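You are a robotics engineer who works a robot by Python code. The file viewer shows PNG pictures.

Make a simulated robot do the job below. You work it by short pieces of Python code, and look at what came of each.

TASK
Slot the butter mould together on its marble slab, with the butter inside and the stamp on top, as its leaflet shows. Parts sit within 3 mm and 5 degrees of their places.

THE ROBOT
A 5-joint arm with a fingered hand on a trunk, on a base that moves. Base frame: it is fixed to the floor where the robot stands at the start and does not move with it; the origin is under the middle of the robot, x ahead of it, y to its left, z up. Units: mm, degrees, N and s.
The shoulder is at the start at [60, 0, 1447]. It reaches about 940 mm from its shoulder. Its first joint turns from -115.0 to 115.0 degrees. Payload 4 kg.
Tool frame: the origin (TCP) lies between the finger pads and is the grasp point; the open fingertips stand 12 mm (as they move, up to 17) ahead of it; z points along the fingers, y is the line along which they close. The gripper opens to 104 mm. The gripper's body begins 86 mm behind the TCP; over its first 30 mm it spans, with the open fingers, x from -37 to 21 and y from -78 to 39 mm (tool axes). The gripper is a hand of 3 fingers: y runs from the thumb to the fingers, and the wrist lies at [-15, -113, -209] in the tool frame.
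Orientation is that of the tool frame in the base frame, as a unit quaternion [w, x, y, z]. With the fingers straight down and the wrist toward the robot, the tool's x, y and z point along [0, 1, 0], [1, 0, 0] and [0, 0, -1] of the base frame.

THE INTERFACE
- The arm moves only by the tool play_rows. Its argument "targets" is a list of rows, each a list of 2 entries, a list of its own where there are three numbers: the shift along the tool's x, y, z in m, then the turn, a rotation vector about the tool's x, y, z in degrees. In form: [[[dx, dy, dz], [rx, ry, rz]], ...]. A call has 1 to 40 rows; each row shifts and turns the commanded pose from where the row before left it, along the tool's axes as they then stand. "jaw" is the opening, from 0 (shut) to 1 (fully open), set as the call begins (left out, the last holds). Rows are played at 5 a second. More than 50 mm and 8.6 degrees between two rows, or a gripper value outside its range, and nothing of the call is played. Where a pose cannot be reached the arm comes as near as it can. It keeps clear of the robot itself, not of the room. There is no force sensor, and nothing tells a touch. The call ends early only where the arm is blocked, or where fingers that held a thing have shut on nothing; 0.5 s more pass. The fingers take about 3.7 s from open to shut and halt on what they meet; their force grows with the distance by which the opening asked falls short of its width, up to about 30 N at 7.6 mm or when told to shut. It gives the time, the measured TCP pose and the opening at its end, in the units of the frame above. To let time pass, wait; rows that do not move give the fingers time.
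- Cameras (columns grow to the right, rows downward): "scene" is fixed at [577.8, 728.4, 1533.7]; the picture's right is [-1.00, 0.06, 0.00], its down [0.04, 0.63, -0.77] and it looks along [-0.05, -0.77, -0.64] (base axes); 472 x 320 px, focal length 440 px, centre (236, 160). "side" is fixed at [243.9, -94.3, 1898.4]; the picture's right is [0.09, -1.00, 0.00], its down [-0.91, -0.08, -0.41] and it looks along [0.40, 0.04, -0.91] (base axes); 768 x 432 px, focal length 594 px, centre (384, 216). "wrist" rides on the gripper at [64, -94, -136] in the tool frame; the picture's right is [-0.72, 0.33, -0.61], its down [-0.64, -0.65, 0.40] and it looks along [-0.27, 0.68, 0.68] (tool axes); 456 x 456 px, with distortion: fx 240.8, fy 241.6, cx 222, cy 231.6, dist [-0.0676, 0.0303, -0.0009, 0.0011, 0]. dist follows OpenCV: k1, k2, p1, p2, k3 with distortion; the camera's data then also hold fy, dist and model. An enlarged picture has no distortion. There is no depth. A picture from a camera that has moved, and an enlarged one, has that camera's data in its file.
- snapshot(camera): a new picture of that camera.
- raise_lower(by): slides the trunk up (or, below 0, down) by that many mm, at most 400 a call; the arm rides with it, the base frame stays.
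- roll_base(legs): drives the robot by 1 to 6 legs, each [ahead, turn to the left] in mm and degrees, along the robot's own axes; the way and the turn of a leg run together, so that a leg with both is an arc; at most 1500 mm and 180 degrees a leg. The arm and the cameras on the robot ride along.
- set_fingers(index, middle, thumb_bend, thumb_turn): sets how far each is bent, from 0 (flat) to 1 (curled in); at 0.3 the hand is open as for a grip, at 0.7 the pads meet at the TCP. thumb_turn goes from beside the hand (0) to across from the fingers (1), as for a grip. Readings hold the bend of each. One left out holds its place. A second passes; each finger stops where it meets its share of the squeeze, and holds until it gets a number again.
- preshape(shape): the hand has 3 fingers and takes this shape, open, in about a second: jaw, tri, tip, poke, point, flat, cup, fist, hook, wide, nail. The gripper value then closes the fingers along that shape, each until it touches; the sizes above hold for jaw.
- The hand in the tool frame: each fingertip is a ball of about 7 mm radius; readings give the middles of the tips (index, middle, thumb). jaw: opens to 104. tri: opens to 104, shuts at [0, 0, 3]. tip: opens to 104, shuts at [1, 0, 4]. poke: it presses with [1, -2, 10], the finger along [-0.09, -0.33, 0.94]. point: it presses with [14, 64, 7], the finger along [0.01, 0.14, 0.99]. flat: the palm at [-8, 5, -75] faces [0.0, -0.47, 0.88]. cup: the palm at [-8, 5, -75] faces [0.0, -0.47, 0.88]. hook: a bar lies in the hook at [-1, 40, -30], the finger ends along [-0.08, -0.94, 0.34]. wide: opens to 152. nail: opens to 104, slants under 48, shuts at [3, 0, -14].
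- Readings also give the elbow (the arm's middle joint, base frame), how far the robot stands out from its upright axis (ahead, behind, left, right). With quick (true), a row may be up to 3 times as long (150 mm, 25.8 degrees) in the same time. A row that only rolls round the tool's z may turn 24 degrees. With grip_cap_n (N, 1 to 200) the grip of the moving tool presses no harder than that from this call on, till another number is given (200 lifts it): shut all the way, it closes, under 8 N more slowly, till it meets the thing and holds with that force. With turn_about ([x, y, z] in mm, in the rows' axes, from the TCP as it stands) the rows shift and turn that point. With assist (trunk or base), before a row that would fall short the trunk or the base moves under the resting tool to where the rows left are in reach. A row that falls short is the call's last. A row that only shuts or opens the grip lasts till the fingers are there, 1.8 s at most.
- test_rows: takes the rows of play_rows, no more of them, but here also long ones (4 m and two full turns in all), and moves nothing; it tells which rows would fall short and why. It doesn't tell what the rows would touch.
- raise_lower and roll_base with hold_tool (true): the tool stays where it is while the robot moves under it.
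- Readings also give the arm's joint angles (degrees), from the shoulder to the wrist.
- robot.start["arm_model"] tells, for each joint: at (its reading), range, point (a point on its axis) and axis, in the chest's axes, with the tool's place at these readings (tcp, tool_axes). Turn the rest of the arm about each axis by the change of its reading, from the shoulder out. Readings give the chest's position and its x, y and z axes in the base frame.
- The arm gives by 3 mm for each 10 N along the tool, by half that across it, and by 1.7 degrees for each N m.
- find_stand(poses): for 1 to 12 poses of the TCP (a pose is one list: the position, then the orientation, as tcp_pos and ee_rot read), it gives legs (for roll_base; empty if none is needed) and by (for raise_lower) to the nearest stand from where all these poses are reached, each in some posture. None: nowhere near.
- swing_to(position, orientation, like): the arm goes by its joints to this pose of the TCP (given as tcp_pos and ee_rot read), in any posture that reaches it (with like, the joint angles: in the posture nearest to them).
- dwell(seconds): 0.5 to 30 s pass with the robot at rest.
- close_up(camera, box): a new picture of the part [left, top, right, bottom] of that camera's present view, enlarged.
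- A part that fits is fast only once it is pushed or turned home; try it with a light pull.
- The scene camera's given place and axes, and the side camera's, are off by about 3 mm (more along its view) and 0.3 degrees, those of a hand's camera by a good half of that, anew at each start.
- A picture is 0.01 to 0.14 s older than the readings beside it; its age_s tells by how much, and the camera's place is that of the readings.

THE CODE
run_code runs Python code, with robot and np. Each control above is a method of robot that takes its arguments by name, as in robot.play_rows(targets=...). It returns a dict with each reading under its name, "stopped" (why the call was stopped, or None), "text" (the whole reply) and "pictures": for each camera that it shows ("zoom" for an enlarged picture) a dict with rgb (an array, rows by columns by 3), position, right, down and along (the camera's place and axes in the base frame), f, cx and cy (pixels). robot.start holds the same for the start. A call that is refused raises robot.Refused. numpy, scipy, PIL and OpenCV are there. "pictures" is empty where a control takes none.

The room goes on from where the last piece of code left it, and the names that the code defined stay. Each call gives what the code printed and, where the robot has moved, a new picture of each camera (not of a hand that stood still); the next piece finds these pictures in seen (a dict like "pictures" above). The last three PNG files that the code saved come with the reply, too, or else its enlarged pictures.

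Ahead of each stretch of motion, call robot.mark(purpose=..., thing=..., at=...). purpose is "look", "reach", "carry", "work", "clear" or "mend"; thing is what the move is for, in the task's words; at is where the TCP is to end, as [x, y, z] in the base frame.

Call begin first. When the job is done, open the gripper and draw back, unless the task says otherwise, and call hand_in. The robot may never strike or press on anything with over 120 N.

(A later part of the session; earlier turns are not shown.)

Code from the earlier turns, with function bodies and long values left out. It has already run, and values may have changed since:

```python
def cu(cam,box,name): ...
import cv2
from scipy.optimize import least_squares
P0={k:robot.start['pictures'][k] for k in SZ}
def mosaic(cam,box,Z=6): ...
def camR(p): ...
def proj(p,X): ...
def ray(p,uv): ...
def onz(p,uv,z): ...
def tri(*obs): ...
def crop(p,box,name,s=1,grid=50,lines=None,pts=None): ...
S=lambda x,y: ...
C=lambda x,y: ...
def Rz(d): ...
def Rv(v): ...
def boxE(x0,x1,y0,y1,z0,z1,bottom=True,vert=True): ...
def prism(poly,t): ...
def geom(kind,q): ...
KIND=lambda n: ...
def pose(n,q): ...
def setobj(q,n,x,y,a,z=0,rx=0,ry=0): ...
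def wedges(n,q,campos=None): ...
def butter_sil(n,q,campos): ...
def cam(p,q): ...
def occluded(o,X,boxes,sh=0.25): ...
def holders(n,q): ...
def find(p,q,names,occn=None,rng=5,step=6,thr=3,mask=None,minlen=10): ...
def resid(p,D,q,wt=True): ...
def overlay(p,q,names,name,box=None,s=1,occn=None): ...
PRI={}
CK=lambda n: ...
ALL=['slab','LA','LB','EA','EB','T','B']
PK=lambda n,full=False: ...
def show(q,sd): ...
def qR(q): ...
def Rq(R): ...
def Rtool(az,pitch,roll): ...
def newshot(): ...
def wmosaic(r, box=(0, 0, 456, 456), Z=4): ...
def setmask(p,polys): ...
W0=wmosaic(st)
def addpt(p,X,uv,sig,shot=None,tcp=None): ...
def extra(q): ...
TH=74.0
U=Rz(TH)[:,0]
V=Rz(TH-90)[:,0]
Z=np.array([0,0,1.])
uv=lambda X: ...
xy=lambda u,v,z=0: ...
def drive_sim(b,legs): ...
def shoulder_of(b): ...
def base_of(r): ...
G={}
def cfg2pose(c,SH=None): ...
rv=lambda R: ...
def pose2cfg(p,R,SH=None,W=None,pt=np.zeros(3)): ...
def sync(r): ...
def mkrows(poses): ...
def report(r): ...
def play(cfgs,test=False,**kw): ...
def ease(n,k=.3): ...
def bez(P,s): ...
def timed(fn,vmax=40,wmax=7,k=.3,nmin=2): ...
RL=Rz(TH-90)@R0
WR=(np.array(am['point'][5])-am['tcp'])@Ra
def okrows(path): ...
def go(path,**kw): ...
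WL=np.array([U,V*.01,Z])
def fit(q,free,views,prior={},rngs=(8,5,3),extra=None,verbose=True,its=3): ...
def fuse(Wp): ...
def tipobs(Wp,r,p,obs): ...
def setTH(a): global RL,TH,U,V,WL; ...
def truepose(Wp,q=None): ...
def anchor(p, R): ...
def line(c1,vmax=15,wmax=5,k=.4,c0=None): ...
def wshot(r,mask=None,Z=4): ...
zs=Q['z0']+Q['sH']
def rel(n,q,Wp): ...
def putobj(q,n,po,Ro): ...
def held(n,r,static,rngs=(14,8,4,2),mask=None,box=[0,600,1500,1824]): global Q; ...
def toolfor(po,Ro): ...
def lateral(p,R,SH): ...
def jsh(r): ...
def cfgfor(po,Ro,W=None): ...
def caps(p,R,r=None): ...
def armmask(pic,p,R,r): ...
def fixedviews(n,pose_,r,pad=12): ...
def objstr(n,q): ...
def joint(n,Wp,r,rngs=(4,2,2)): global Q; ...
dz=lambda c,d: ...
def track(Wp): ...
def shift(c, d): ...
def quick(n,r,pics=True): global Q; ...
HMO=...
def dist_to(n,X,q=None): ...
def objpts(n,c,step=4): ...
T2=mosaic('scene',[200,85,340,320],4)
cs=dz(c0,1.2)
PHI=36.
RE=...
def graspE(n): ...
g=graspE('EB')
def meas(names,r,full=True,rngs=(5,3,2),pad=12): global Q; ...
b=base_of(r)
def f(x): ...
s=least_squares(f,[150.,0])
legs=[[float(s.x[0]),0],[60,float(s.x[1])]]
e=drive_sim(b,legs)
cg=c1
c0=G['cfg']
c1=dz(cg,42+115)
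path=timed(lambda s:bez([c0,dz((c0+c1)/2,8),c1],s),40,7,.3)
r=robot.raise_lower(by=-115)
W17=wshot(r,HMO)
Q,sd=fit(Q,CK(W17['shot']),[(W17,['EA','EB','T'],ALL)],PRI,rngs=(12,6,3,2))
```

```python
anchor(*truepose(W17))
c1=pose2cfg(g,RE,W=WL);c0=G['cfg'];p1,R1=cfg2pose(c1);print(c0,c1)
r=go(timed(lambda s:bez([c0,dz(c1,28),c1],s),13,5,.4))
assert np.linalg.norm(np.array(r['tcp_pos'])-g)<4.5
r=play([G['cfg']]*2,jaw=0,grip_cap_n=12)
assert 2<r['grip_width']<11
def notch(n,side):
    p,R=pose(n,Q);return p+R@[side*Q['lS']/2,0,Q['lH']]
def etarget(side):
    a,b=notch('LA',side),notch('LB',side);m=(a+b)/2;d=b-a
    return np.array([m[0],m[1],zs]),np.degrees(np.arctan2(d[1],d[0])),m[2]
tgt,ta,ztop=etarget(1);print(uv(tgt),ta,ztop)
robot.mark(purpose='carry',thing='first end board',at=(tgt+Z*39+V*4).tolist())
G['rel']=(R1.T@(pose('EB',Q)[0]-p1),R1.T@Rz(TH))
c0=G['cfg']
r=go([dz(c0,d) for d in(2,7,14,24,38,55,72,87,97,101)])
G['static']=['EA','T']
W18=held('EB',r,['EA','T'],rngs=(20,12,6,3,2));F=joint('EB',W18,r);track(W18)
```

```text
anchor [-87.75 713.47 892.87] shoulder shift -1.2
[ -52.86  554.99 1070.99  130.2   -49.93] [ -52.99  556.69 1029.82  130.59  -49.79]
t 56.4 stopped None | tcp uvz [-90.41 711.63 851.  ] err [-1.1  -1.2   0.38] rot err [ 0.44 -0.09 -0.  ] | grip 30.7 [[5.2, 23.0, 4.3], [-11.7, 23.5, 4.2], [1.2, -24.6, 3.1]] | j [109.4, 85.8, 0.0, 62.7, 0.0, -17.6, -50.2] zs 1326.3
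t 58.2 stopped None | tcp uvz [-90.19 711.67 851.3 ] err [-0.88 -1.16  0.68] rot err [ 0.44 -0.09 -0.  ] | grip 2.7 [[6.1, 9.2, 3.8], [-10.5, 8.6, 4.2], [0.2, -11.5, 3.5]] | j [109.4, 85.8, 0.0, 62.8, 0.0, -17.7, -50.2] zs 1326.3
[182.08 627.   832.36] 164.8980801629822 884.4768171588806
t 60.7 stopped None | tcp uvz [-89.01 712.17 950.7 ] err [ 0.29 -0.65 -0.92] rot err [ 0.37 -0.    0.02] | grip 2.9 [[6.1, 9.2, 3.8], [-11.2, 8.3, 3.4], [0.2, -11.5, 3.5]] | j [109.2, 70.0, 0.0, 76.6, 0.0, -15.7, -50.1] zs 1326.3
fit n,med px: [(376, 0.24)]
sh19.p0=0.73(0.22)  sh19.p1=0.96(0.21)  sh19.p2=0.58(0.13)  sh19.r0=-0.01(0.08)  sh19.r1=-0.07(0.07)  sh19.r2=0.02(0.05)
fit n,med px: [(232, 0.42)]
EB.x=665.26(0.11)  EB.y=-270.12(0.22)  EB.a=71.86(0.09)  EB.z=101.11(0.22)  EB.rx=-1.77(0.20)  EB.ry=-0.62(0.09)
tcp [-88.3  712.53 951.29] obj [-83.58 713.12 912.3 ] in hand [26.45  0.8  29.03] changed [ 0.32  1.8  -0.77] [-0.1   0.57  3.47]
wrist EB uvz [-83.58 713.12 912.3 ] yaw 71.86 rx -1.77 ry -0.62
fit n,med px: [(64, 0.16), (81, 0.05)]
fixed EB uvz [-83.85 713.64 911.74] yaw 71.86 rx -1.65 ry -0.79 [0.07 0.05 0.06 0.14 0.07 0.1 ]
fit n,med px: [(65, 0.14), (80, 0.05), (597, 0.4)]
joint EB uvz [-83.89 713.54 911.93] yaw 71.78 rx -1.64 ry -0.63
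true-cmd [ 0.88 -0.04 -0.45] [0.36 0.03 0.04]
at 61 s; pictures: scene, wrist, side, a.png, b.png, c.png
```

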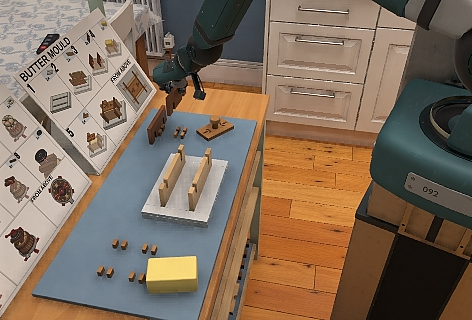

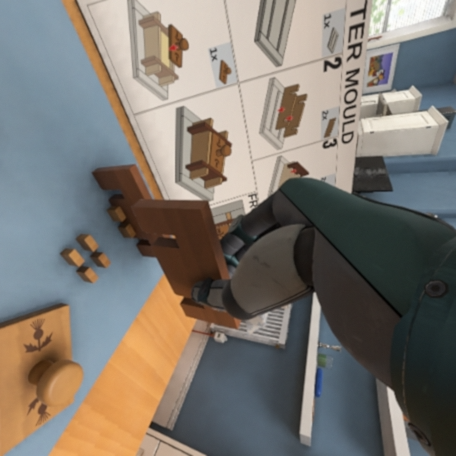

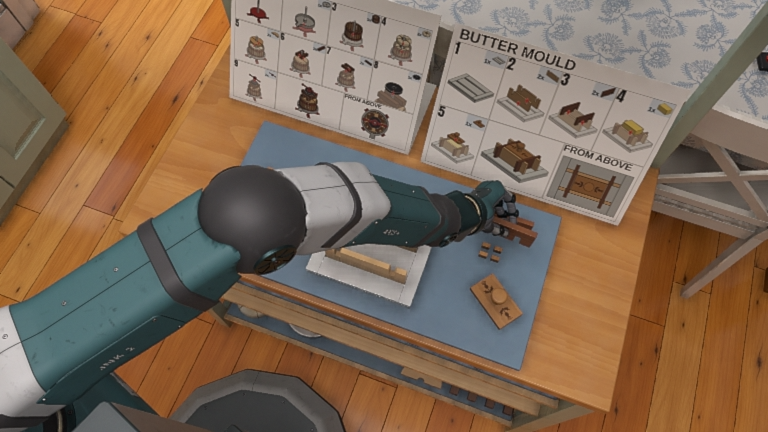

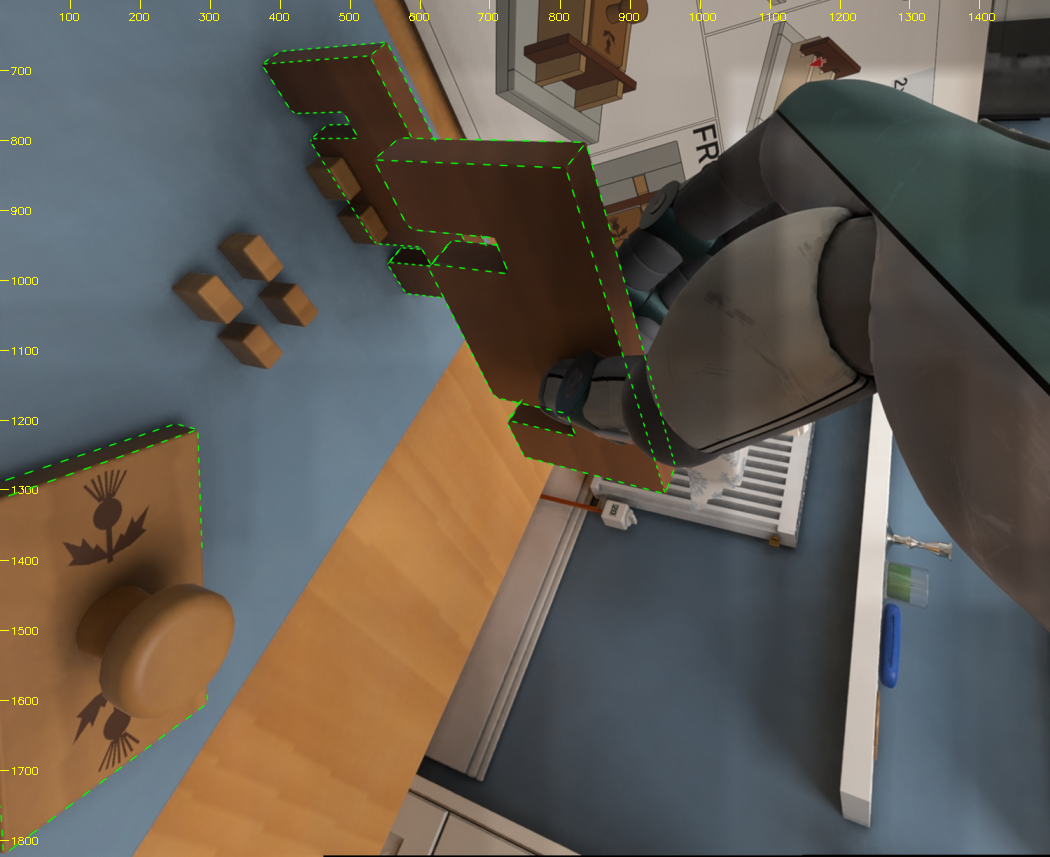

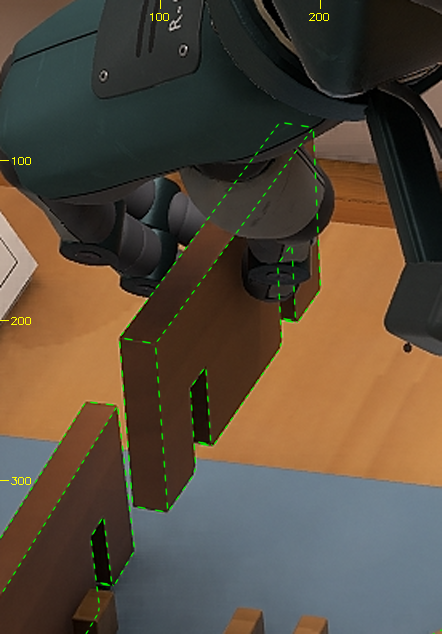

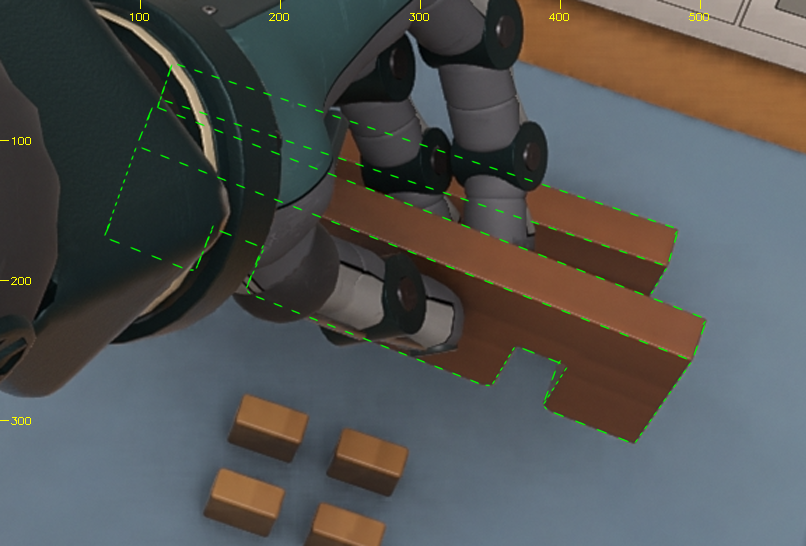

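```python
anchor(*truepose(W18))
pt,Rt_=toolfor(tgt,Rz(ta));b=base_of(r);print(uv(b),lateral(pt,Rt_,shoulder_of(b)),uv(pt+Rt_@WR),lateral(*truepose(W18),shoulder_of(b)))
cs_,cc2=cam(dict(P0['side'],cam='side'),Q),cam(dict(P0['scene'],cam='scene'),Q)
for nm,a,b_ in[('top-left',(454,24),(15,73)),('top-right',(686,90),(99,8)),('bot-left',(421,162),(100,175)),('bot-right',(618,228),(157,91))]:
    X,e=tri((cs_,a),(cc2,b_));print(nm,uv(X),np.round(e,1))
# outline of the base as the side camera sees it now
sp_=cam(dict(seen['side'],cam='side'),Q)
for px in[(170,422),(190,392),(245,369),(280,371),(327,396),(338,424)]:
    print([np.round(Rz(-b[2])[:2,:2]@(onz(sp_,px,z)[:2]-b[:2])) for z in(50,200)])
from scipy.optimize import minimize
def base_path(b,legs,n=12):
    out=[np.array(b,float)]
    for s,t in legs:
        b0=out[-1];out+=[drive_sim(b0,[[s*k/n,t*k/n]]) for k in range(1,n+1)]
    return np.array(out)
def table_gap(P):
    u=P[:,:2]@U[:2];v=P[:,:2]@V[:2]
    return np.hypot(np.maximum(np.maximum(-368-u,u-625),0),np.maximum(510-v,0))-326
def ride(P,X):
    x=Rz(-P[0,2])[:2,:2]@(X[:2]-P[0,:2]);a=np.radians(P[:,2]);w=P[:,:2]+np.stack([np.cos(a)*x[0]-np.sin(a)*x[1],np.sin(a)*x[0]+np.cos(a)*x[1]],1)
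    return np.stack([w@U[:2],w@V[:2]],1)
def plan_drive(b,p0,pt,Rt_,x0,rho_max,vmax=770,gap=36,off=1.,rho_min=330,wh=1.):
    def parts(x):
        legs=x.reshape(-1,2)*[100,10];P=base_path(b,legs);return legs,P,ride(P,p0),lateral(pt,Rt_,shoulder_of(P[-1]))
    def cost(x):
        legs,P,h,l=parts(x)
        return (np.sqrt(legs[:,0]**2+25).sum()+3*np.sqrt(legs[:,1]**2+1).sum()+wh*(np.linalg.norm(np.diff(h,axis=0),axis=1).sum()+np.linalg.norm(h[-1]-uv(pt)[:2])))/100
    def ineq(x):
        legs,P,h,l=parts(x);return np.r_[(table_gap(P[2:])-min(gap,table_gap(P[:1])[0]-1))/10,(vmax-h[2:,1])/10,(rho_max-l[1])/10,(l[1]-rho_min)/10,108.5-abs(P[-1,2]-l[2])]
    s=minimize(cost,(np.array(x0,float)/[100,10]).ravel(),method='SLSQP',constraints=[dict(type='ineq',fun=ineq),dict(type='eq',fun=lambda x:(parts(x)[3][0]-off)/10)],options=dict(maxiter=200))
    legs,P,h,l=parts(s.x)
    print('ok' if s.success else s.message,'cost %.1f'%s.fun,'legs',legs.round(1).tolist(),'end uv',uv(P[-1])[:2],'head',round(P[-1,2]-TH,1),'lat',np.round(l,1),'J1',round(P[-1,2]-l[2],1),'gap',table_gap(P).min().round(),'min v',(P[:,:2]@V[:2]).min().round());print('  hand',h[::4].round().tolist())
    return legs.tolist()
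for rm in(620,660):
    for x0 in([[-800,30]],[[-500,20],[-300,10]],[[-200,-20],[-700,70]]):plan_drive(b,G['p'],pt,Rt_,x0,rm,vmax=790)
```

```text
anchor [-88.42 712.78 951.18] shoulder shift 2.4
[303.35 139.91  56.02] (np.float64(-468.05293340869986), np.float64(-19.926324580301387), np.float64(38.70328826577752)) [  69.74  526.56 1053.79] (np.float64(1.1441166692133087), np.float64(557.0473288276634), np.float64(-53.12297384544995))
top-left [ 110.72 1003.15 1071.94] [1.1 1.1]
top-right [-302.29 1006.23 1065.92] [1.7 1.7]
bot-left [108.32 863.76 801.49] [0.2 0.2]
bot-right [-312.44  861.42  800.66] [2. 2.]
[array([309.,  53.]), array([261.,  31.])]
[array([326., -43.]), array([277., -58.])]
[array([ 245., -196.]), array([ 202., -198.])]
[array([ 157., -259.]), array([ 122., -256.])]
[array([  -3., -294.]), array([ -25., -288.])]
[array([ -81., -254.]), array([ -97., -252.])]
Positive directional derivative for linesearch cost 20.7 legs [[-800.4, 30.9]] end uv [-486.17   97.21] head 12.4 lat [-66.8 662.1  38.7] J1 48.3 gap 44.0 min v 63.0
  hand [[-88.0, 713.0], [-239.0, 712.0], [-387.0, 738.0], [-528.0, 790.0]]
ok cost 36.1 legs [[-934.3, 31.8], [145.7, -51.2]] end uv [-480.44  126.99] head -38.0 lat [  1.  620.   38.7] J1 -2.2 gap 44.0 min v 52.0
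  hand [[-88.0, 713.0], [-279.0, 704.0], [-468.0, 730.0], [-650.0, 790.0], [-804.0, 746.0], [-938.0, 659.0], [-1041.0, 537.0]]
Positive directional derivative for linesearch cost 19.3 legs [[-188.1, -5.4], [-643.4, 65.3]] end uv [-474.03  163.89] head 41.4 lat [-33.6 639.9  38.7] J1 77.2 gap 36.0 min v 24.0
  hand [[-88.0, 713.0], [-165.0, 679.0], [-241.0, 643.0], [-316.0, 605.0], [-294.0, 684.0], [-244.0, 748.0], [-175.0, 790.0]]
Positive directional derivative for linesearch cost 20.8 legs [[-803.4, 31.0]] end uv [-489.19   97.2 ] head 12.4 lat [-65.1 664.6  38.7] J1 48.3 gap 44.0 min v 63.0
  hand [[-88.0, 713.0], [-240.0, 712.0], [-389.0, 738.0], [-530.0, 790.0]]
Positive directional derivative for linesearch cost 26.2 legs [[-110.3, 18.6], [-712.2, 0.0]] end uv [-517.18  122.2 ] head -0.0 lat [-18.8 663.9  38.7] J1 35.9 gap 44.0 min v 122.0
  hand [[-88.0, 713.0], [-60.0, 742.0], [-28.0, 768.0], [6.0, 790.0], [-231.0, 790.0], [-469.0, 790.0], [-706.0, 790.0]]
Positive directional derivative for linesearch cost 19.9 legs [[-200.0, -5.2], [-667.7, 67.1]] end uv [-504.1   174.56] head 43.3 lat [ -7.8 660.   38.7] J1 79.2 gap 36.0 min v 19.0
  hand [[-88.0, 713.0], [-169.0, 678.0], [-248.0, 642.0], [-325.0, 602.0], [-304.0, 682.0], [-255.0, 748.0], [-183.0, 790.0]]
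at 61 s; pictures: none, as the robot has not moved
```

```python
for rm in(640,655,668):
    for x0 in([[-800,40]],[[-300,10],[-500,30]],[[-200,-5],[-668,67]]):L=plan_drive(b,G['p'],pt,Rt_,x0,rm,vmax=830,gap=34)
```

```text
Positive directional derivative for linesearch cost 19.6 legs [[-811.8, 39.4]] end uv [-492.42  155.46] head 20.8 lat [-21.3 640.   38.7] J1 56.7 gap 44.0 min v 79.0
  hand [[-88.0, 713.0], [-212.0, 731.0], [-329.0, 776.0], [-432.0, 847.0]]
Positive directional derivative for linesearch cost 18.5 legs [[-317.8, 9.2], [-514.9, 44.0]] end uv [-494.96  173.13] head 34.6 lat [-11.9 644.7  38.7] J1 70.5 gap 34.0 min v 55.0
  hand [[-88.0, 713.0], [-159.0, 702.0], [-229.0, 695.0], [-300.0, 691.0], [-302.0, 740.0], [-292.0, 787.0], [-271.0, 830.0]]
Positive directional derivative for linesearch cost 18.7 legs [[-175.4, -0.4], [-673.0, 54.5]] end uv [-503.87  176.68] head 35.5 lat [ -4.1 650.7  38.7] J1 71.4 gap 34.0 min v 45.0
  hand [[-88.0, 713.0], [-145.0, 693.0], [-202.0, 673.0], [-259.0, 654.0], [-281.0, 710.0], [-285.0, 771.0], [-270.0, 830.0]]
Positive directional derivative for linesearch cost 20.1 legs [[-827.0, 38.6]] end uv [-508.07  150.04] head 20.0 lat [-16.1 655.2  38.7] J1 55.9 gap 44.0 min v 76.0
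  hand [[-88.0, 713.0], [-220.0, 728.0], [-345.0, 772.0], [-457.0, 842.0]]
ok cost 18.8 legs [[-286.2, 6.6], [-565.7, 48.1]] end uv [-509.67  179.05] head 36.1 lat [  1.  654.6  38.7] J1 72.0 gap 34.0 min v 50.0
  hand [[-88.0, 713.0], [-157.0, 699.0], [-227.0, 687.0], [-296.0, 678.0], [-302.0, 731.0], [-292.0, 783.0], [-269.0, 830.0]]
ok cost 18.8 legs [[-286.1, 6.6], [-565.7, 48.1]] end uv [-509.67  179.05] head 36.1 lat [  1.  654.6  38.7] J1 72.0 gap 34.0 min v 50.0
  hand [[-88.0, 713.0], [-157.0, 699.0], [-227.0, 687.0], [-296.0, 678.0], [-302.0, 731.0], [-292.0, 783.0], [-269.0, 830.0]]
Positive directional derivative for linesearch cost 20.7 legs [[-840.2, 37.9]] end uv [-521.61  145.17] head 19.3 lat [-11.7 668.4  38.7] J1 55.2 gap 44.0 min v 74.0
  hand [[-88.0, 713.0], [-227.0, 725.0], [-359.0, 768.0], [-479.0, 838.0]]
ok cost 18.8 legs [[-286.2, 6.6], [-565.7, 48.1]] end uv [-509.67  179.05] head 36.1 lat [  1.  654.6  38.7] J1 72.0 gap 34.0 min v 50.0
  hand [[-88.0, 713.0], [-157.0, 699.0], [-227.0, 687.0], [-296.0, 678.0], [-302.0, 731.0], [-292.0, 783.0], [-269.0, 830.0]]
ok cost 18.8 legs [[-286.2, 6.6], [-565.7, 48.1]] end uv [-509.67  179.05] head 36.1 lat [  1.  654.6  38.7] J1 72.0 gap 34.0 min v 50.0
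  hand [[-88.0, 713.0], [-157.0, 699.0], [-227.0, 687.0], [-296.0, 678.0], [-302.0, 731.0], [-292.0, 783.0], [-269.0, 830.0]]
at 61 s; pictures: none, as the robot has not moved
```

```python
L=plan_drive(b,G['p'],pt,Rt_,[[-286,6.6],[-566,48]],664,vmax=808,gap=34)
assert abs(lateral(pt,Rt_,shoulder_of(drive_sim(b,L)))[0]-1)<1
r=robot.roll_base(legs=L);print(r['text']);sync(r)
print('landed',uv(G['base']),'planned',uv(drive_sim(b,L)))
G['static']=['EA']
W19=held('EB',r,[],rngs=(12,6,3,2));track(W19)
pt,Rt_=toolfor(tgt,Rz(ta));print(lateral(pt,Rt_,G['SH']),lateral(*truepose(W19),G['SH']),jsh(r))
```

```text
ok cost 19.3 legs [[-288.5, 3.4], [-575.0, 56.1]] end uv [-511.13  179.68] head 40.9 lat [  1.  660.3  38.7] J1 76.8 gap 34.0 min v 36.0
  hand [[-88.0, 713.0], [-168.0, 691.0], [-249.0, 670.0], [-329.0, 652.0], [-310.0, 715.0], [-271.0, 769.0], [-216.0, 808.0]]
clock: 66.1
tcp_pos: [724.1, -421.7, 951.4]
ee_rot: [0.28, 0.368, 0.879, -0.121]
grip_width: 2.7
shape: jaw
bend: [0.69, 0.69, 0.68, 1.0]
fingertips: [[6.1, 9.2, 3.8], [-11.2, 8.3, 3.4], [0.2, -11.5, 3.5]]
joint angles: [109.2, 70.0, 0.0, 76.4, 0.0, -15.5, -50.1]
elbow: [342.9, -446.6, 1406.5]
trunk travel left (down, up): [-839.0, 151.0]
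robot x, y, heading: [41.2, -536.5, 115.8]
stands out: [286.0, 286.0, 326.0, 715.0]
chest position: [39.4, -540.2, 1326.3]
chest axes: [[-0.4361, 0.8999, -0.0001], [-0.8999, -0.4361, 0.0002], [0.0001, 0.0002, 1.0]]
cut short: leg 2
landed [-508.27  181.94  115.86] planned [-511.13  179.68  115.52]
fit n,med px: [(224, 0.39)]
EB.x=721.26(0.24)  EB.y=-418.23(0.06)  EB.a=132.70(0.08)  EB.z=100.59(0.24)  EB.rx=-1.47(0.22)  EB.ry=-0.54(0.08)
tcp [-214.14  810.08  951.16] obj [-211.48  806.48  911.79] in hand [26.48  0.76 29.47] changed [ 0.05 -0.26  0.11] [-0.51  0.   -0.99]
true-cmd [-0.07 -0.06 -0.24] [0.03 0.08 0.1 ]
(np.float64(15.668057830459519), np.float64(656.6827288327167), np.float64(37.67190370378753)) (np.float64(-2.317672855418052), np.float64(556.7468813442945), np.float64(6.627667096270875)) -2.544645044826218
at 66 s; pictures: scene, wrist, side, a.png
```

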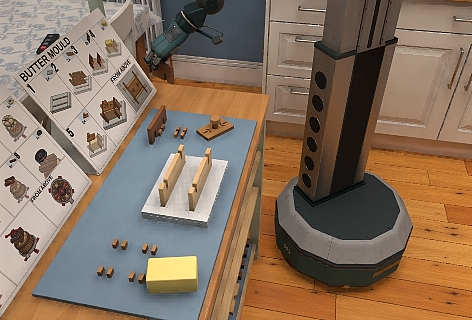

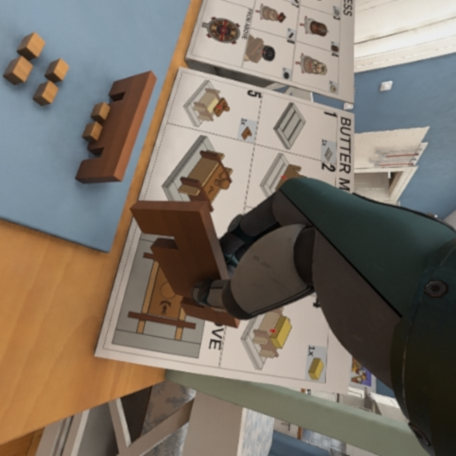

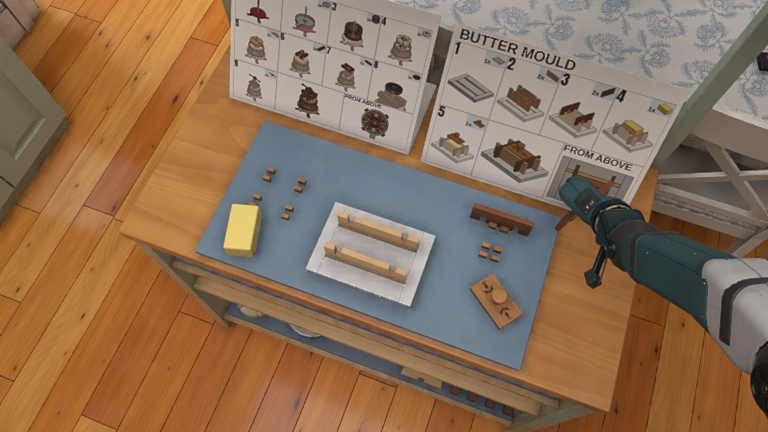

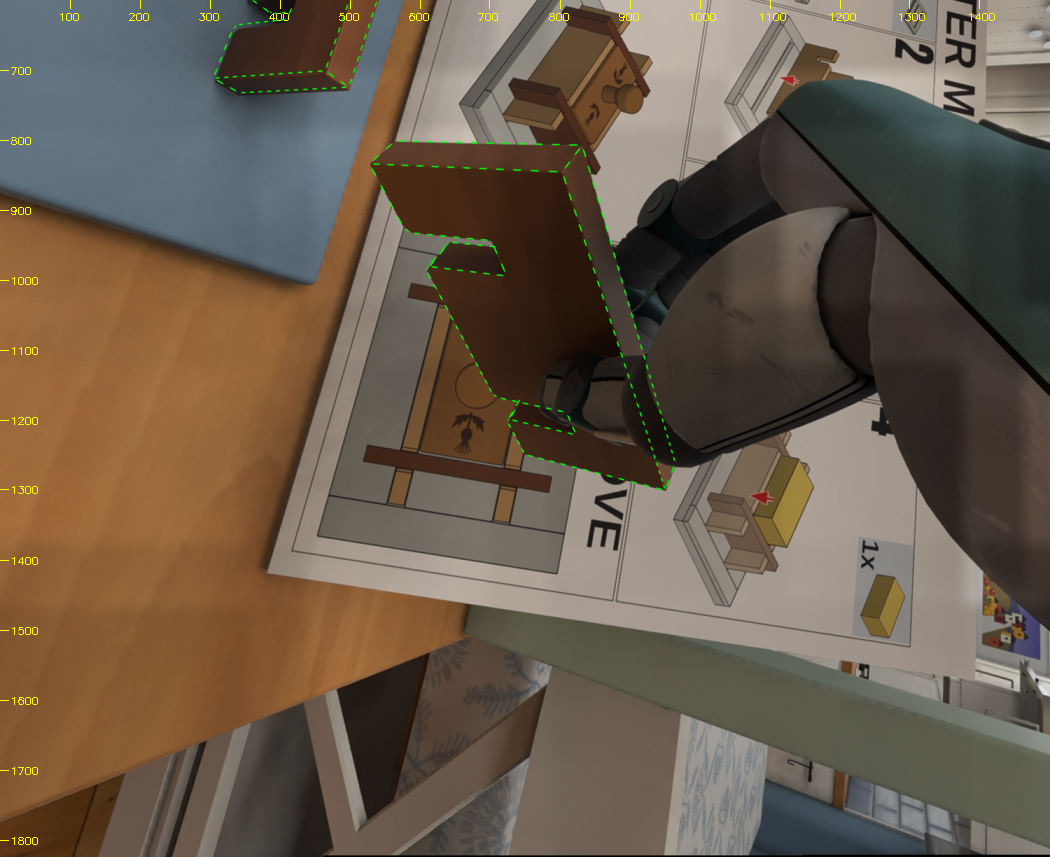

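```python
print(r['stopped'])
a0=cv2.cvtColor(P0['side']['rgb'],cv2.COLOR_RGB2GRAY).astype(np.float32);a1=cv2.cvtColor(seen['side']['rgb'],cv2.COLOR_RGB2GRAY).astype(np.float32)
print('leaflet',cv2.phaseCorrelate(a0[30:160,440:660].copy(),a1[30:160,440:660].copy()),'table',cv2.phaseCorrelate(a0[330:425,440:630].copy(),a1[330:425,440:630].copy()))
F=joint('EB',W19,r);pt,Rt_=toolfor(tgt,Rz(ta));print(lateral(pt,Rt_,G['SH']))
r=robot.raise_lower(by=-140,hold_tool=True);print(r['text']);sync(r)
```

```text
None
leaflet ((0.49406023298158175, 0.4981809672976283), 0.9916467710267369) table ((-0.020139812962725046, -0.002052894574710251), 0.9134808268087605)
wrist EB uvz [-211.48  806.48  911.79] yaw 132.70 rx -1.47 ry -0.54
fit n,med px: [(74, 0.21), (100, 0.23)]
fixed EB uvz [-210.89  805.53  912.08] yaw 132.81 rx -1.69 ry -0.89 [0.05 0.05 0.03 0.08 0.07 0.08]
fit n,med px: [(75, 0.29), (101, 0.18), (522, 0.24)]
joint EB uvz [-210.9   805.53  912.29] yaw 132.80 rx -1.73 ry -0.49
(np.float64(15.529426811414917), np.float64(657.4009337515408), np.float64(37.68482007851075))
clock: 68.7
tcp_pos: [723.9, -421.2, 951.7]
ee_rot: [0.278, 0.369, 0.879, -0.121]
grip_width: 3.8
shape: jaw
bend: [0.69, 0.7, 0.68, 1.0]
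fingertips: [[6.1, 9.2, 3.8], [-11.2, 8.3, 3.4], [0.2, -11.5, 3.5]]
joint angles: [109.2, 52.1, 0.0, 85.2, 0.0, -6.3, -50.1]
elbow: [300.9, -453.8, 1367.3]
trunk travel left (down, up): [-699.0, 291.0]
robot x, y, heading: [41.1, -536.3, 115.8]
stands out: [286.0, 286.0, 326.0, 715.0]
chest position: [37.5, -540.2, 1188.4]
chest axes: [[-0.4362, 0.8998, 0.0], [-0.8998, -0.4362, 0.0002], [0.0002, 0.0, 1.0]]
at 69 s; pictures: scene, wrist, side, b.png, c.png
```

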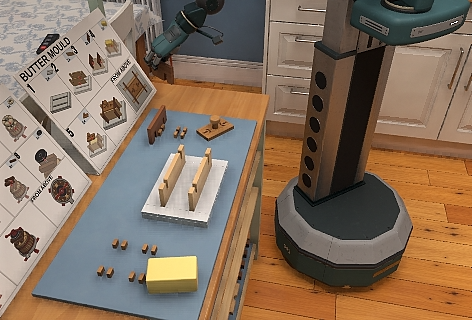

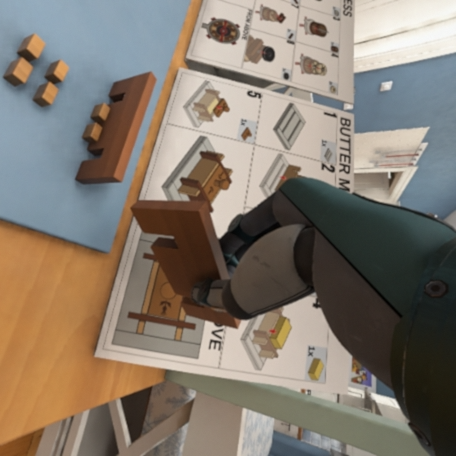

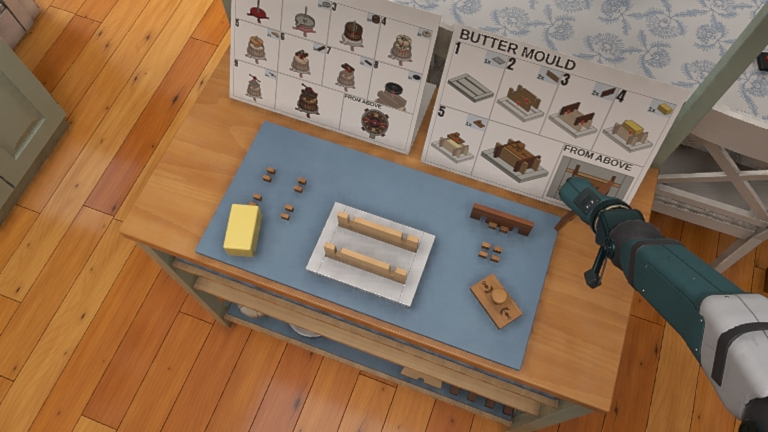

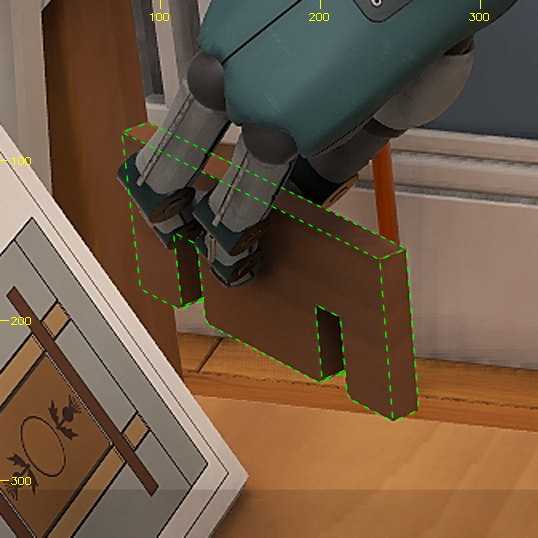

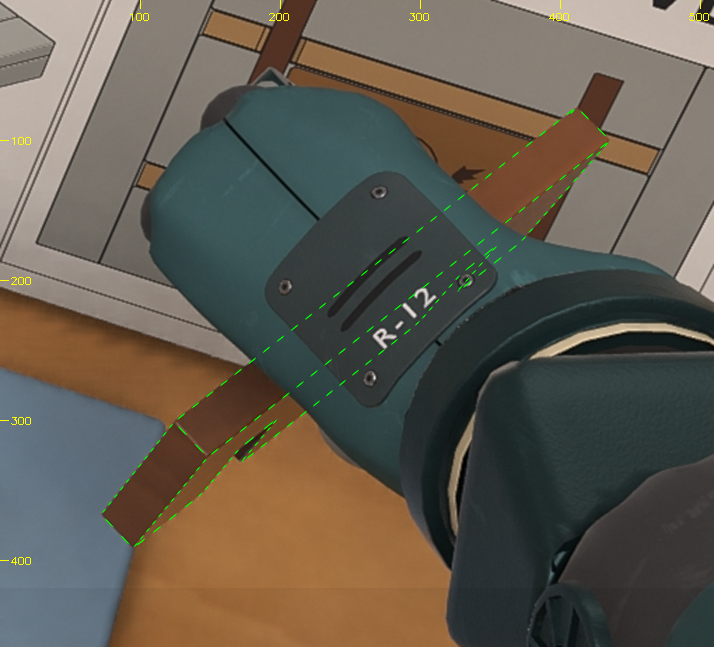

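```python
W20=held('EB',r,['EA','slab'],rngs=(8,4,2));anchor(*truepose(W20))
WE=np.array([U*.5,V*1.,Z*3])
c0=G['cfg'];c1=cfgfor(tgt+Z*(ztop+12-zs),Rz(ta),WE)
p0_,p1_=cfg2pose(c0)[0],cfg2pose(c1)[0]
def cart(c0,c1,ctrl):
    def fn(s):
        c=c0+(c1-c0)*bez([0]+[w for w,_ in ctrl]+[1],s);p=bez([cfg2pose(c0)[0]]+[x for _,x in ctrl]+[cfg2pose(c1)[0]],s);return shift(c,uv(p-cfg2pose(c)[0]))
    return fn
path=timed(cart(c0,c1,[(.9,p0_*.1+p1_*.9+Z*22),(1,p1_+Z*16)]),34,6,.4)
cl=[min(dist_to(n,objpts('EB',c)).min() for n in('EA','LA','LB')) for c in path];print(np.round(cl));assert min(cl)>8
r=go(path)
G['static']=['slab','LA','LB']
W21=quick('EB',r);print(uv(tgt),ta)
anchor(*truepose(W21));print(lateral(*toolfor(tgt,Rz(ta)),G['SH']));cfgfor(tgt,Rz(ta),WE)
```

```text
fit n,med px: [(293, 0.23)]
sh21.p0=-0.60(0.34)  sh21.p1=0.73(0.16)  sh21.p2=0.07(0.34)  sh21.r0=0.11(0.08)  sh21.r1=0.03(0.10)  sh21.r2=0.15(0.07)
fit n,med px: [(224, 0.4)]
EB.x=721.03(0.25)  EB.y=-416.47(0.06)  EB.a=132.58(0.08)  EB.z=101.27(0.25)  EB.rx=-2.51(0.21)  EB.ry=-0.42(0.08)
tcp [-213.36  808.87  951.25] obj [-209.84  805.79  912.46] in hand [25.96  1.75 29.14] changed [-0.47  1.04 -0.2 ] [-0.65 -0.38  0.6 ]
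anchor [-213.36  808.87  951.25] shoulder shift -4.6
cfg [  38.86  665.87 1121.92  133.48  -50.42] residual turn uvz [1.48 0.26 0.05]
[59. 57. 54. 51. 51. 51. 51. 52. 52. 42. 32. 31. 30. 29. 27. 24. 20. 14. 11.]
t 72.8 stopped None | tcp uvz [181.26 633.72 933.1 ] err [-1.02  1.53 -2.09] rot err [-0.13 -0.22 -0.13] | grip 3.9 [[6.1, 9.2, 3.8], [-11.7, 7.1, 2.1], [-0.5, -12.5, 3.2]] | j [77.3, 72.8, 0.0, 44.9, 0.0, 16.0, -50.7] zs 1188.4
wrist EB uvz [182.54 628.35 894.8 ] yaw 164.44 rx -3.30 ry -0.75
fit n,med px: [(179, 0.21), (51, 0.15)]
fixed EB uvz [182.23 628.17 895.11] yaw 164.52 rx -3.30 ry -0.54 [0.03 0.06 0.04 0.05 0.09 0.05]
fit n,med px: [(179, 0.24), (51, 0.14), (865, 0.46)]
joint EB uvz [182.27 628.14 895.14] yaw 164.50 rx -3.33 ry -0.60
true-cmd [-0.74  0.9  -1.09] [-0.18 -0.14 -0.18]
in hand [25.93  2.76 29.38]
[182.08 627.   832.36] 164.8980801629822
anchor [181.54 633.09 934.1 ] shoulder shift 4.5
(np.float64(33.95458379355586), np.float64(673.4226944895973), np.float64(36.40209805488866))
cfg [  38.58  678.23 1065.92  136.81  -51.33] residual turn uvz [2.23 0.39 0.07]
at 73 s; pictures: scene, wrist, side, a.png, b.png, c.png
```

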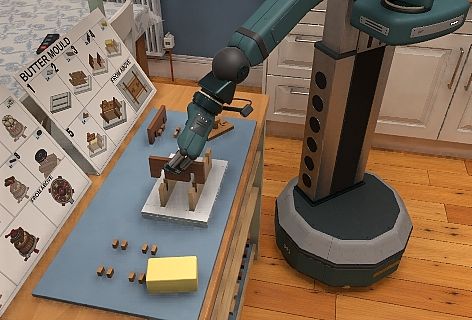

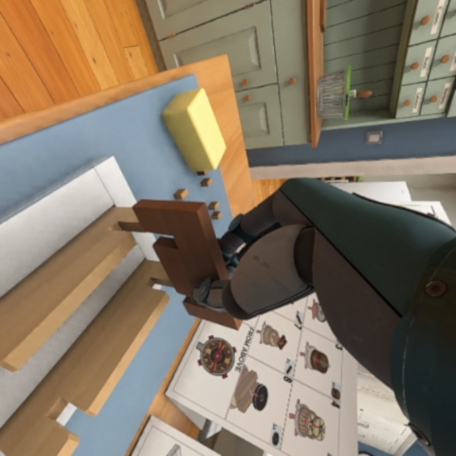

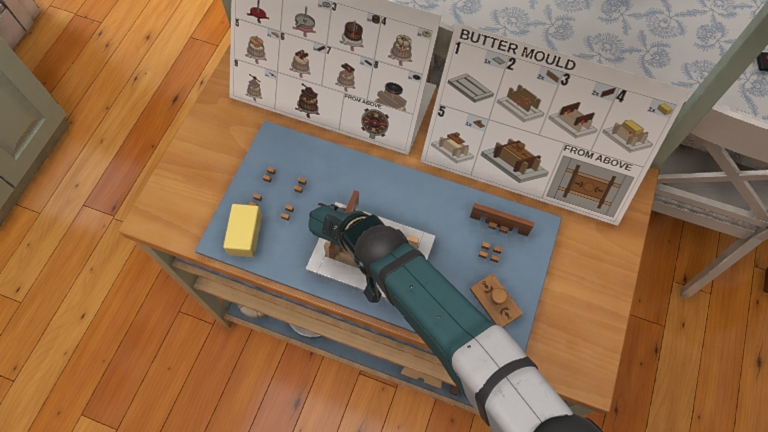

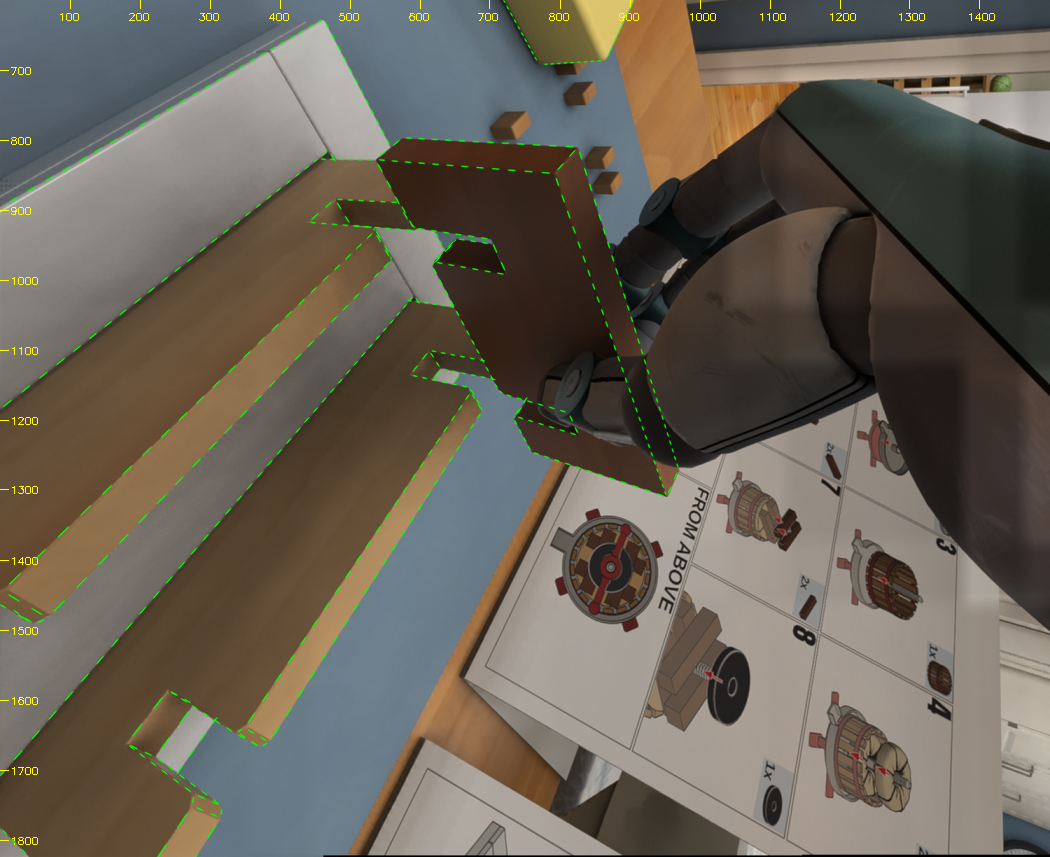

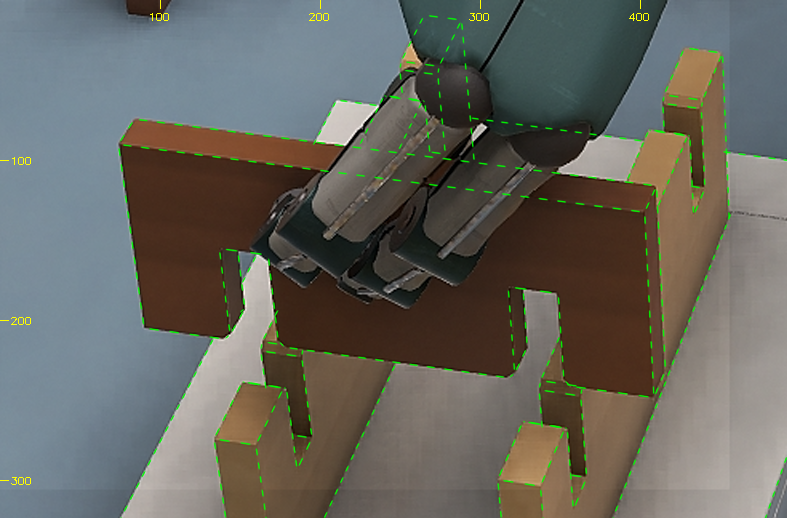

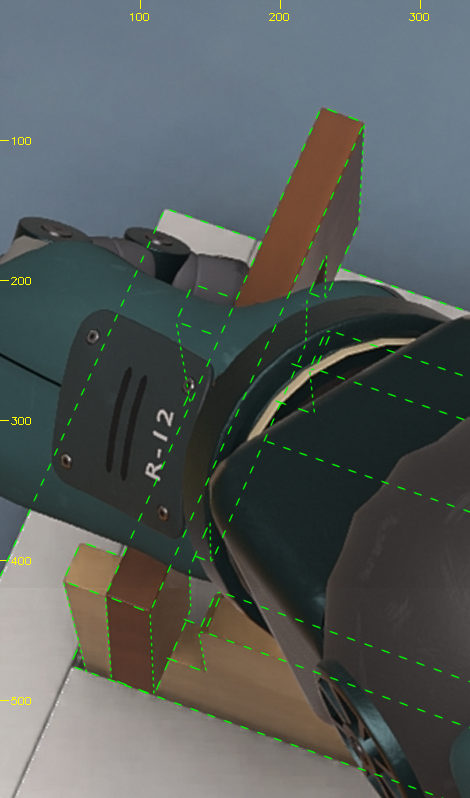

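```python
def orbit(pt,Rt_,r,off):
    b=base_of(r);p0=G['p']
    def f(x):
        P=base_path(b,[x],2);h=ride(P,p0);return np.r_[(lateral(pt,Rt_,shoulder_of(P[-1]))[0]-off)*5,h[-1]-h[0]]
    s=least_squares(f,[10.,0]);P=base_path(b,[s.x]);print('orbit',s.x,f(s.x),table_gap(P).min(),lateral(pt,Rt_,shoulder_of(P[-1])));return [s.x.tolist()]
L=orbit(*toolfor(tgt,Rz(ta)),r,-1.5)
r=robot.roll_base(legs=L);sync(r);report(r)
W22=quick('EB',r);anchor(*truepose(W22))
WE=np.array([U*.8,V*1.,Z*3])
c0=G['cfg'];c1=cfgfor(tgt+Z*(ztop+3-zs),Rz(ta),WE)
r=go(line(c1,4,1.5,.5))
W23=quick('EB',r);print(uv(tgt),ta)
```

```text
orbit [37.14 -2.48] [0.55 8.2  5.56] 31.813309674995878 (np.float64(-1.3896685636659316), np.float64(660.8967985540854), np.float64(36.40209805488866))
t 74.2 stopped None | tcp uvz [189.85 640.06 933.5 ] err [-0.  0. -0.] rot err [0.03 0.02 0.04] | grip 3.9 [[6.1, 9.2, 3.8], [-11.7, 7.1, 2.1], [-0.6, -12.3, 2.5]] | j [77.3, 72.8, 0.0, 44.9, 0.0, 15.9, -50.7] zs 1187.2
wrist EB uvz [190.41 634.87 894.77] yaw 163.06 rx -2.79 ry -0.89
fit n,med px: [(176, 0.24), (45, 0.21)]
fixed EB uvz [190.3  634.8  894.98] yaw 163.07 rx -2.77 ry -0.66 [0.03 0.07 0.04 0.05 0.1  0.06]
fit n,med px: [(176, 0.28), (45, 0.17), (860, 0.48)]
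joint EB uvz [190.3  634.8  894.97] yaw 163.07 rx -2.77 ry -0.71
true-cmd [-0.26 -0.66  0.37] [-0.07  0.17  0.04]
in hand [25.61  2.46 29.54]
anchor [189.59 639.4  933.87] shoulder shift -1.0
cfg [  36.35  662.2  1117.13  135.31  -52.92] residual turn uvz [0.54 0.27 0.04]
t 75.5 stopped None | tcp uvz [183.43 633.33 925.5 ] err [ 0.22  1.84 -0.88] rot err [ 0.01  0.01 -0.09] | grip 3.9 [[6.1, 9.2, 3.8], [-11.7, 7.1, 2.1], [-0.6, -12.3, 2.5]] | j [77.1, 72.0, 0.0, 47.4, 0.0, 15.9, -53.0] zs 1187.2
wrist EB uvz [182.25 627.68 886.74] yaw 164.85 rx -0.51 ry -0.62
fit n,med px: [(167, 0.13), (37, 0.17)]
fixed EB uvz [182.21 627.45 887.11] yaw 164.74 rx -0.56 ry -0.46 [0.04 0.11 0.08 0.08 0.1  0.08]
fit n,med px: [(167, 0.17), (37, 0.16), (817, 0.44)]
joint EB uvz [182.12 627.5  887.03] yaw 164.83 rx -0.54 ry -0.44
true-cmd [-0.16  0.41 -0.83] [-0.03  0.08 -0.15]
in hand [25.32  2.56 29.26]
[182.08 627.   832.36] 164.8980801629822
at 76 s; pictures: scene, wrist, side, a.png, b.png, c.png
```

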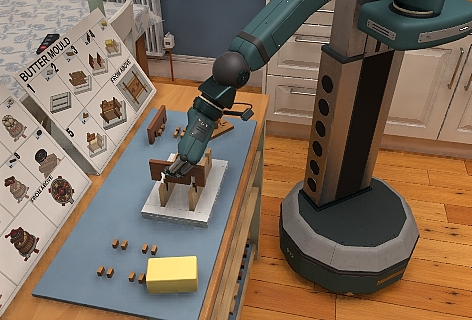

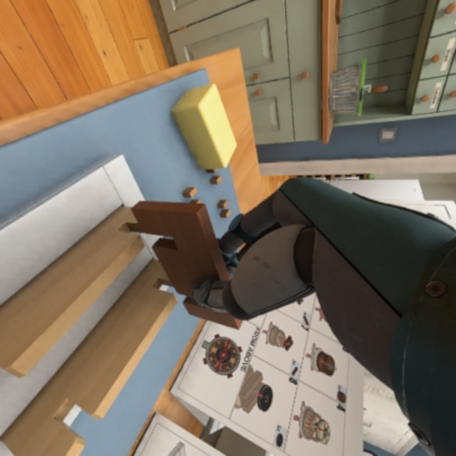

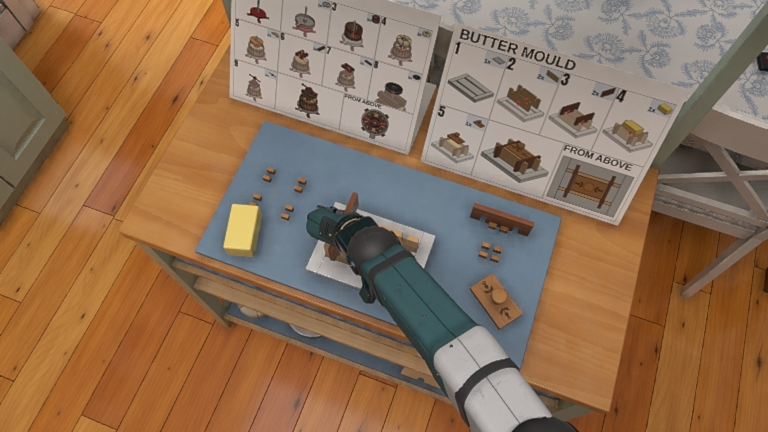

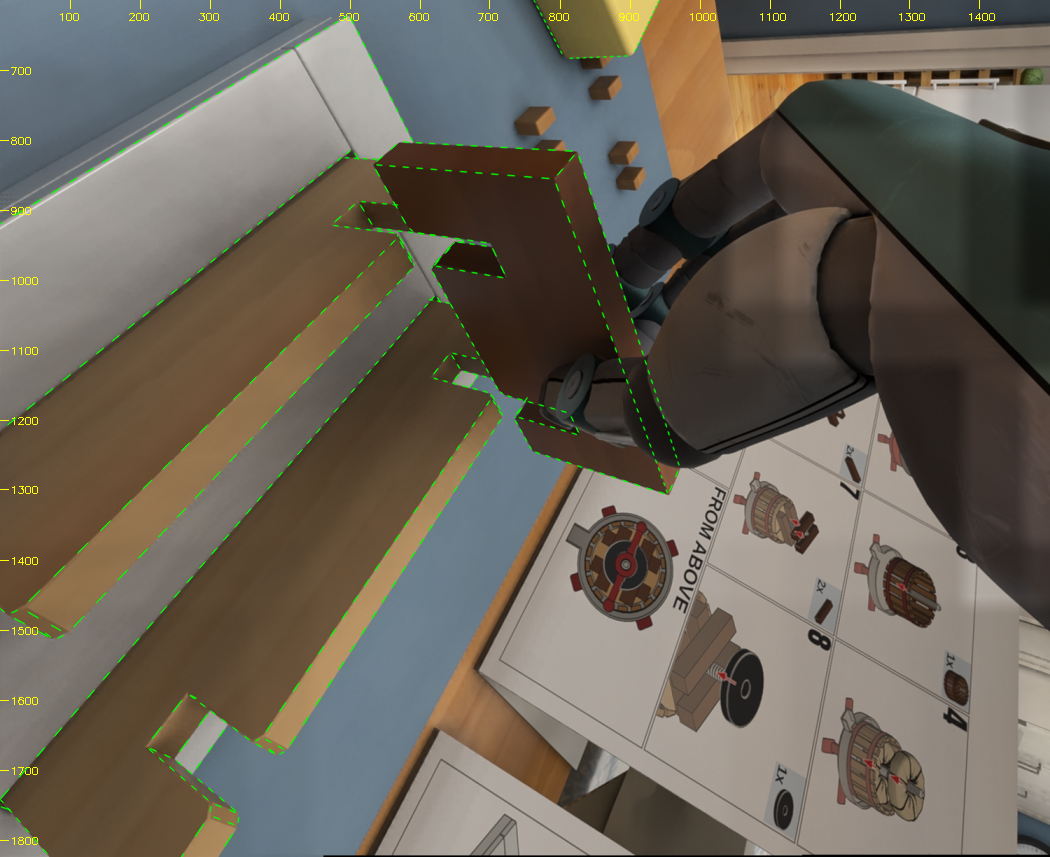

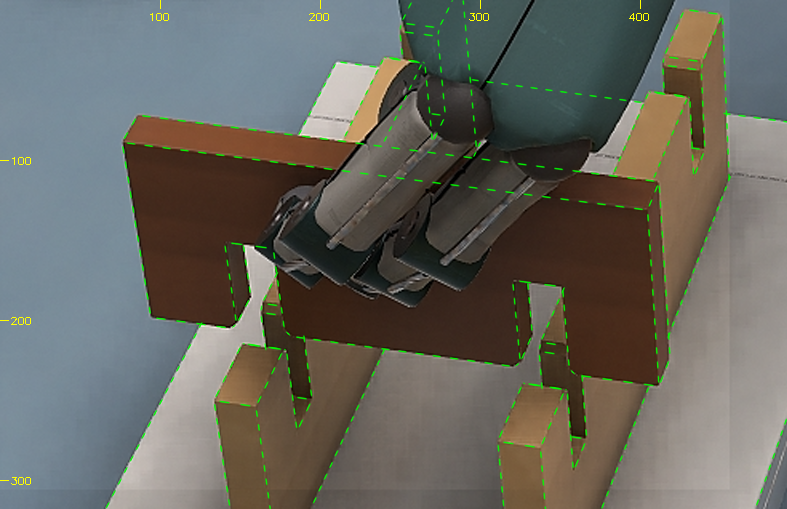

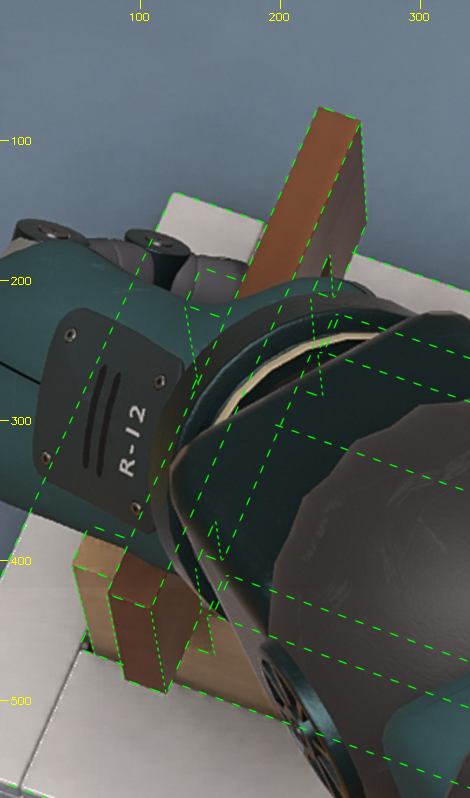

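```python
c0=G['cfg']
r=go([shift(c0,(.15*min(1,e*8),-.5*min(1,e*8),-26.5*e)) for e in ease(8,.4)])
W24=quick('EB',r);print(uv(tgt),ta)
```

```text
t 77.4 stopped None | tcp uvz [183.5  631.34 900.1 ] err [0.14 0.35 0.22] rot err [ 0.01  0.01 -0.12] | grip 3.7 [[6.1, 9.2, 3.8], [-11.7, 7.1, 2.1], [-0.6, -12.3, 2.5]] | j [77.0, 75.0, 0.0, 45.7, 0.0, 14.6, -52.9] zs 1187.2
wrist EB uvz [182.1  626.77 860.82] yaw 164.88 rx -0.44 ry -0.61
fit n,med px: [(136, 0.18), (38, 0.25)]
fixed EB uvz [182.22 626.64 861.17] yaw 164.80 rx -0.56 ry -0.43 [0.06 0.14 0.1  0.1  0.11 0.1 ]
fit n,med px: [(136, 0.17), (38, 0.25), (776, 0.52)]
joint EB uvz [182.1  626.72 861.09] yaw 164.90 rx -0.54 ry -0.39
true-cmd [-0.42  0.09 -0.19] [ 0.02  0.05 -0.16]
in hand [25.3   2.68 29.36]
[182.08 627.   832.36] 164.8980801629822
at 77 s; pictures: scene, wrist, side, a.png, b.png, c.png
```

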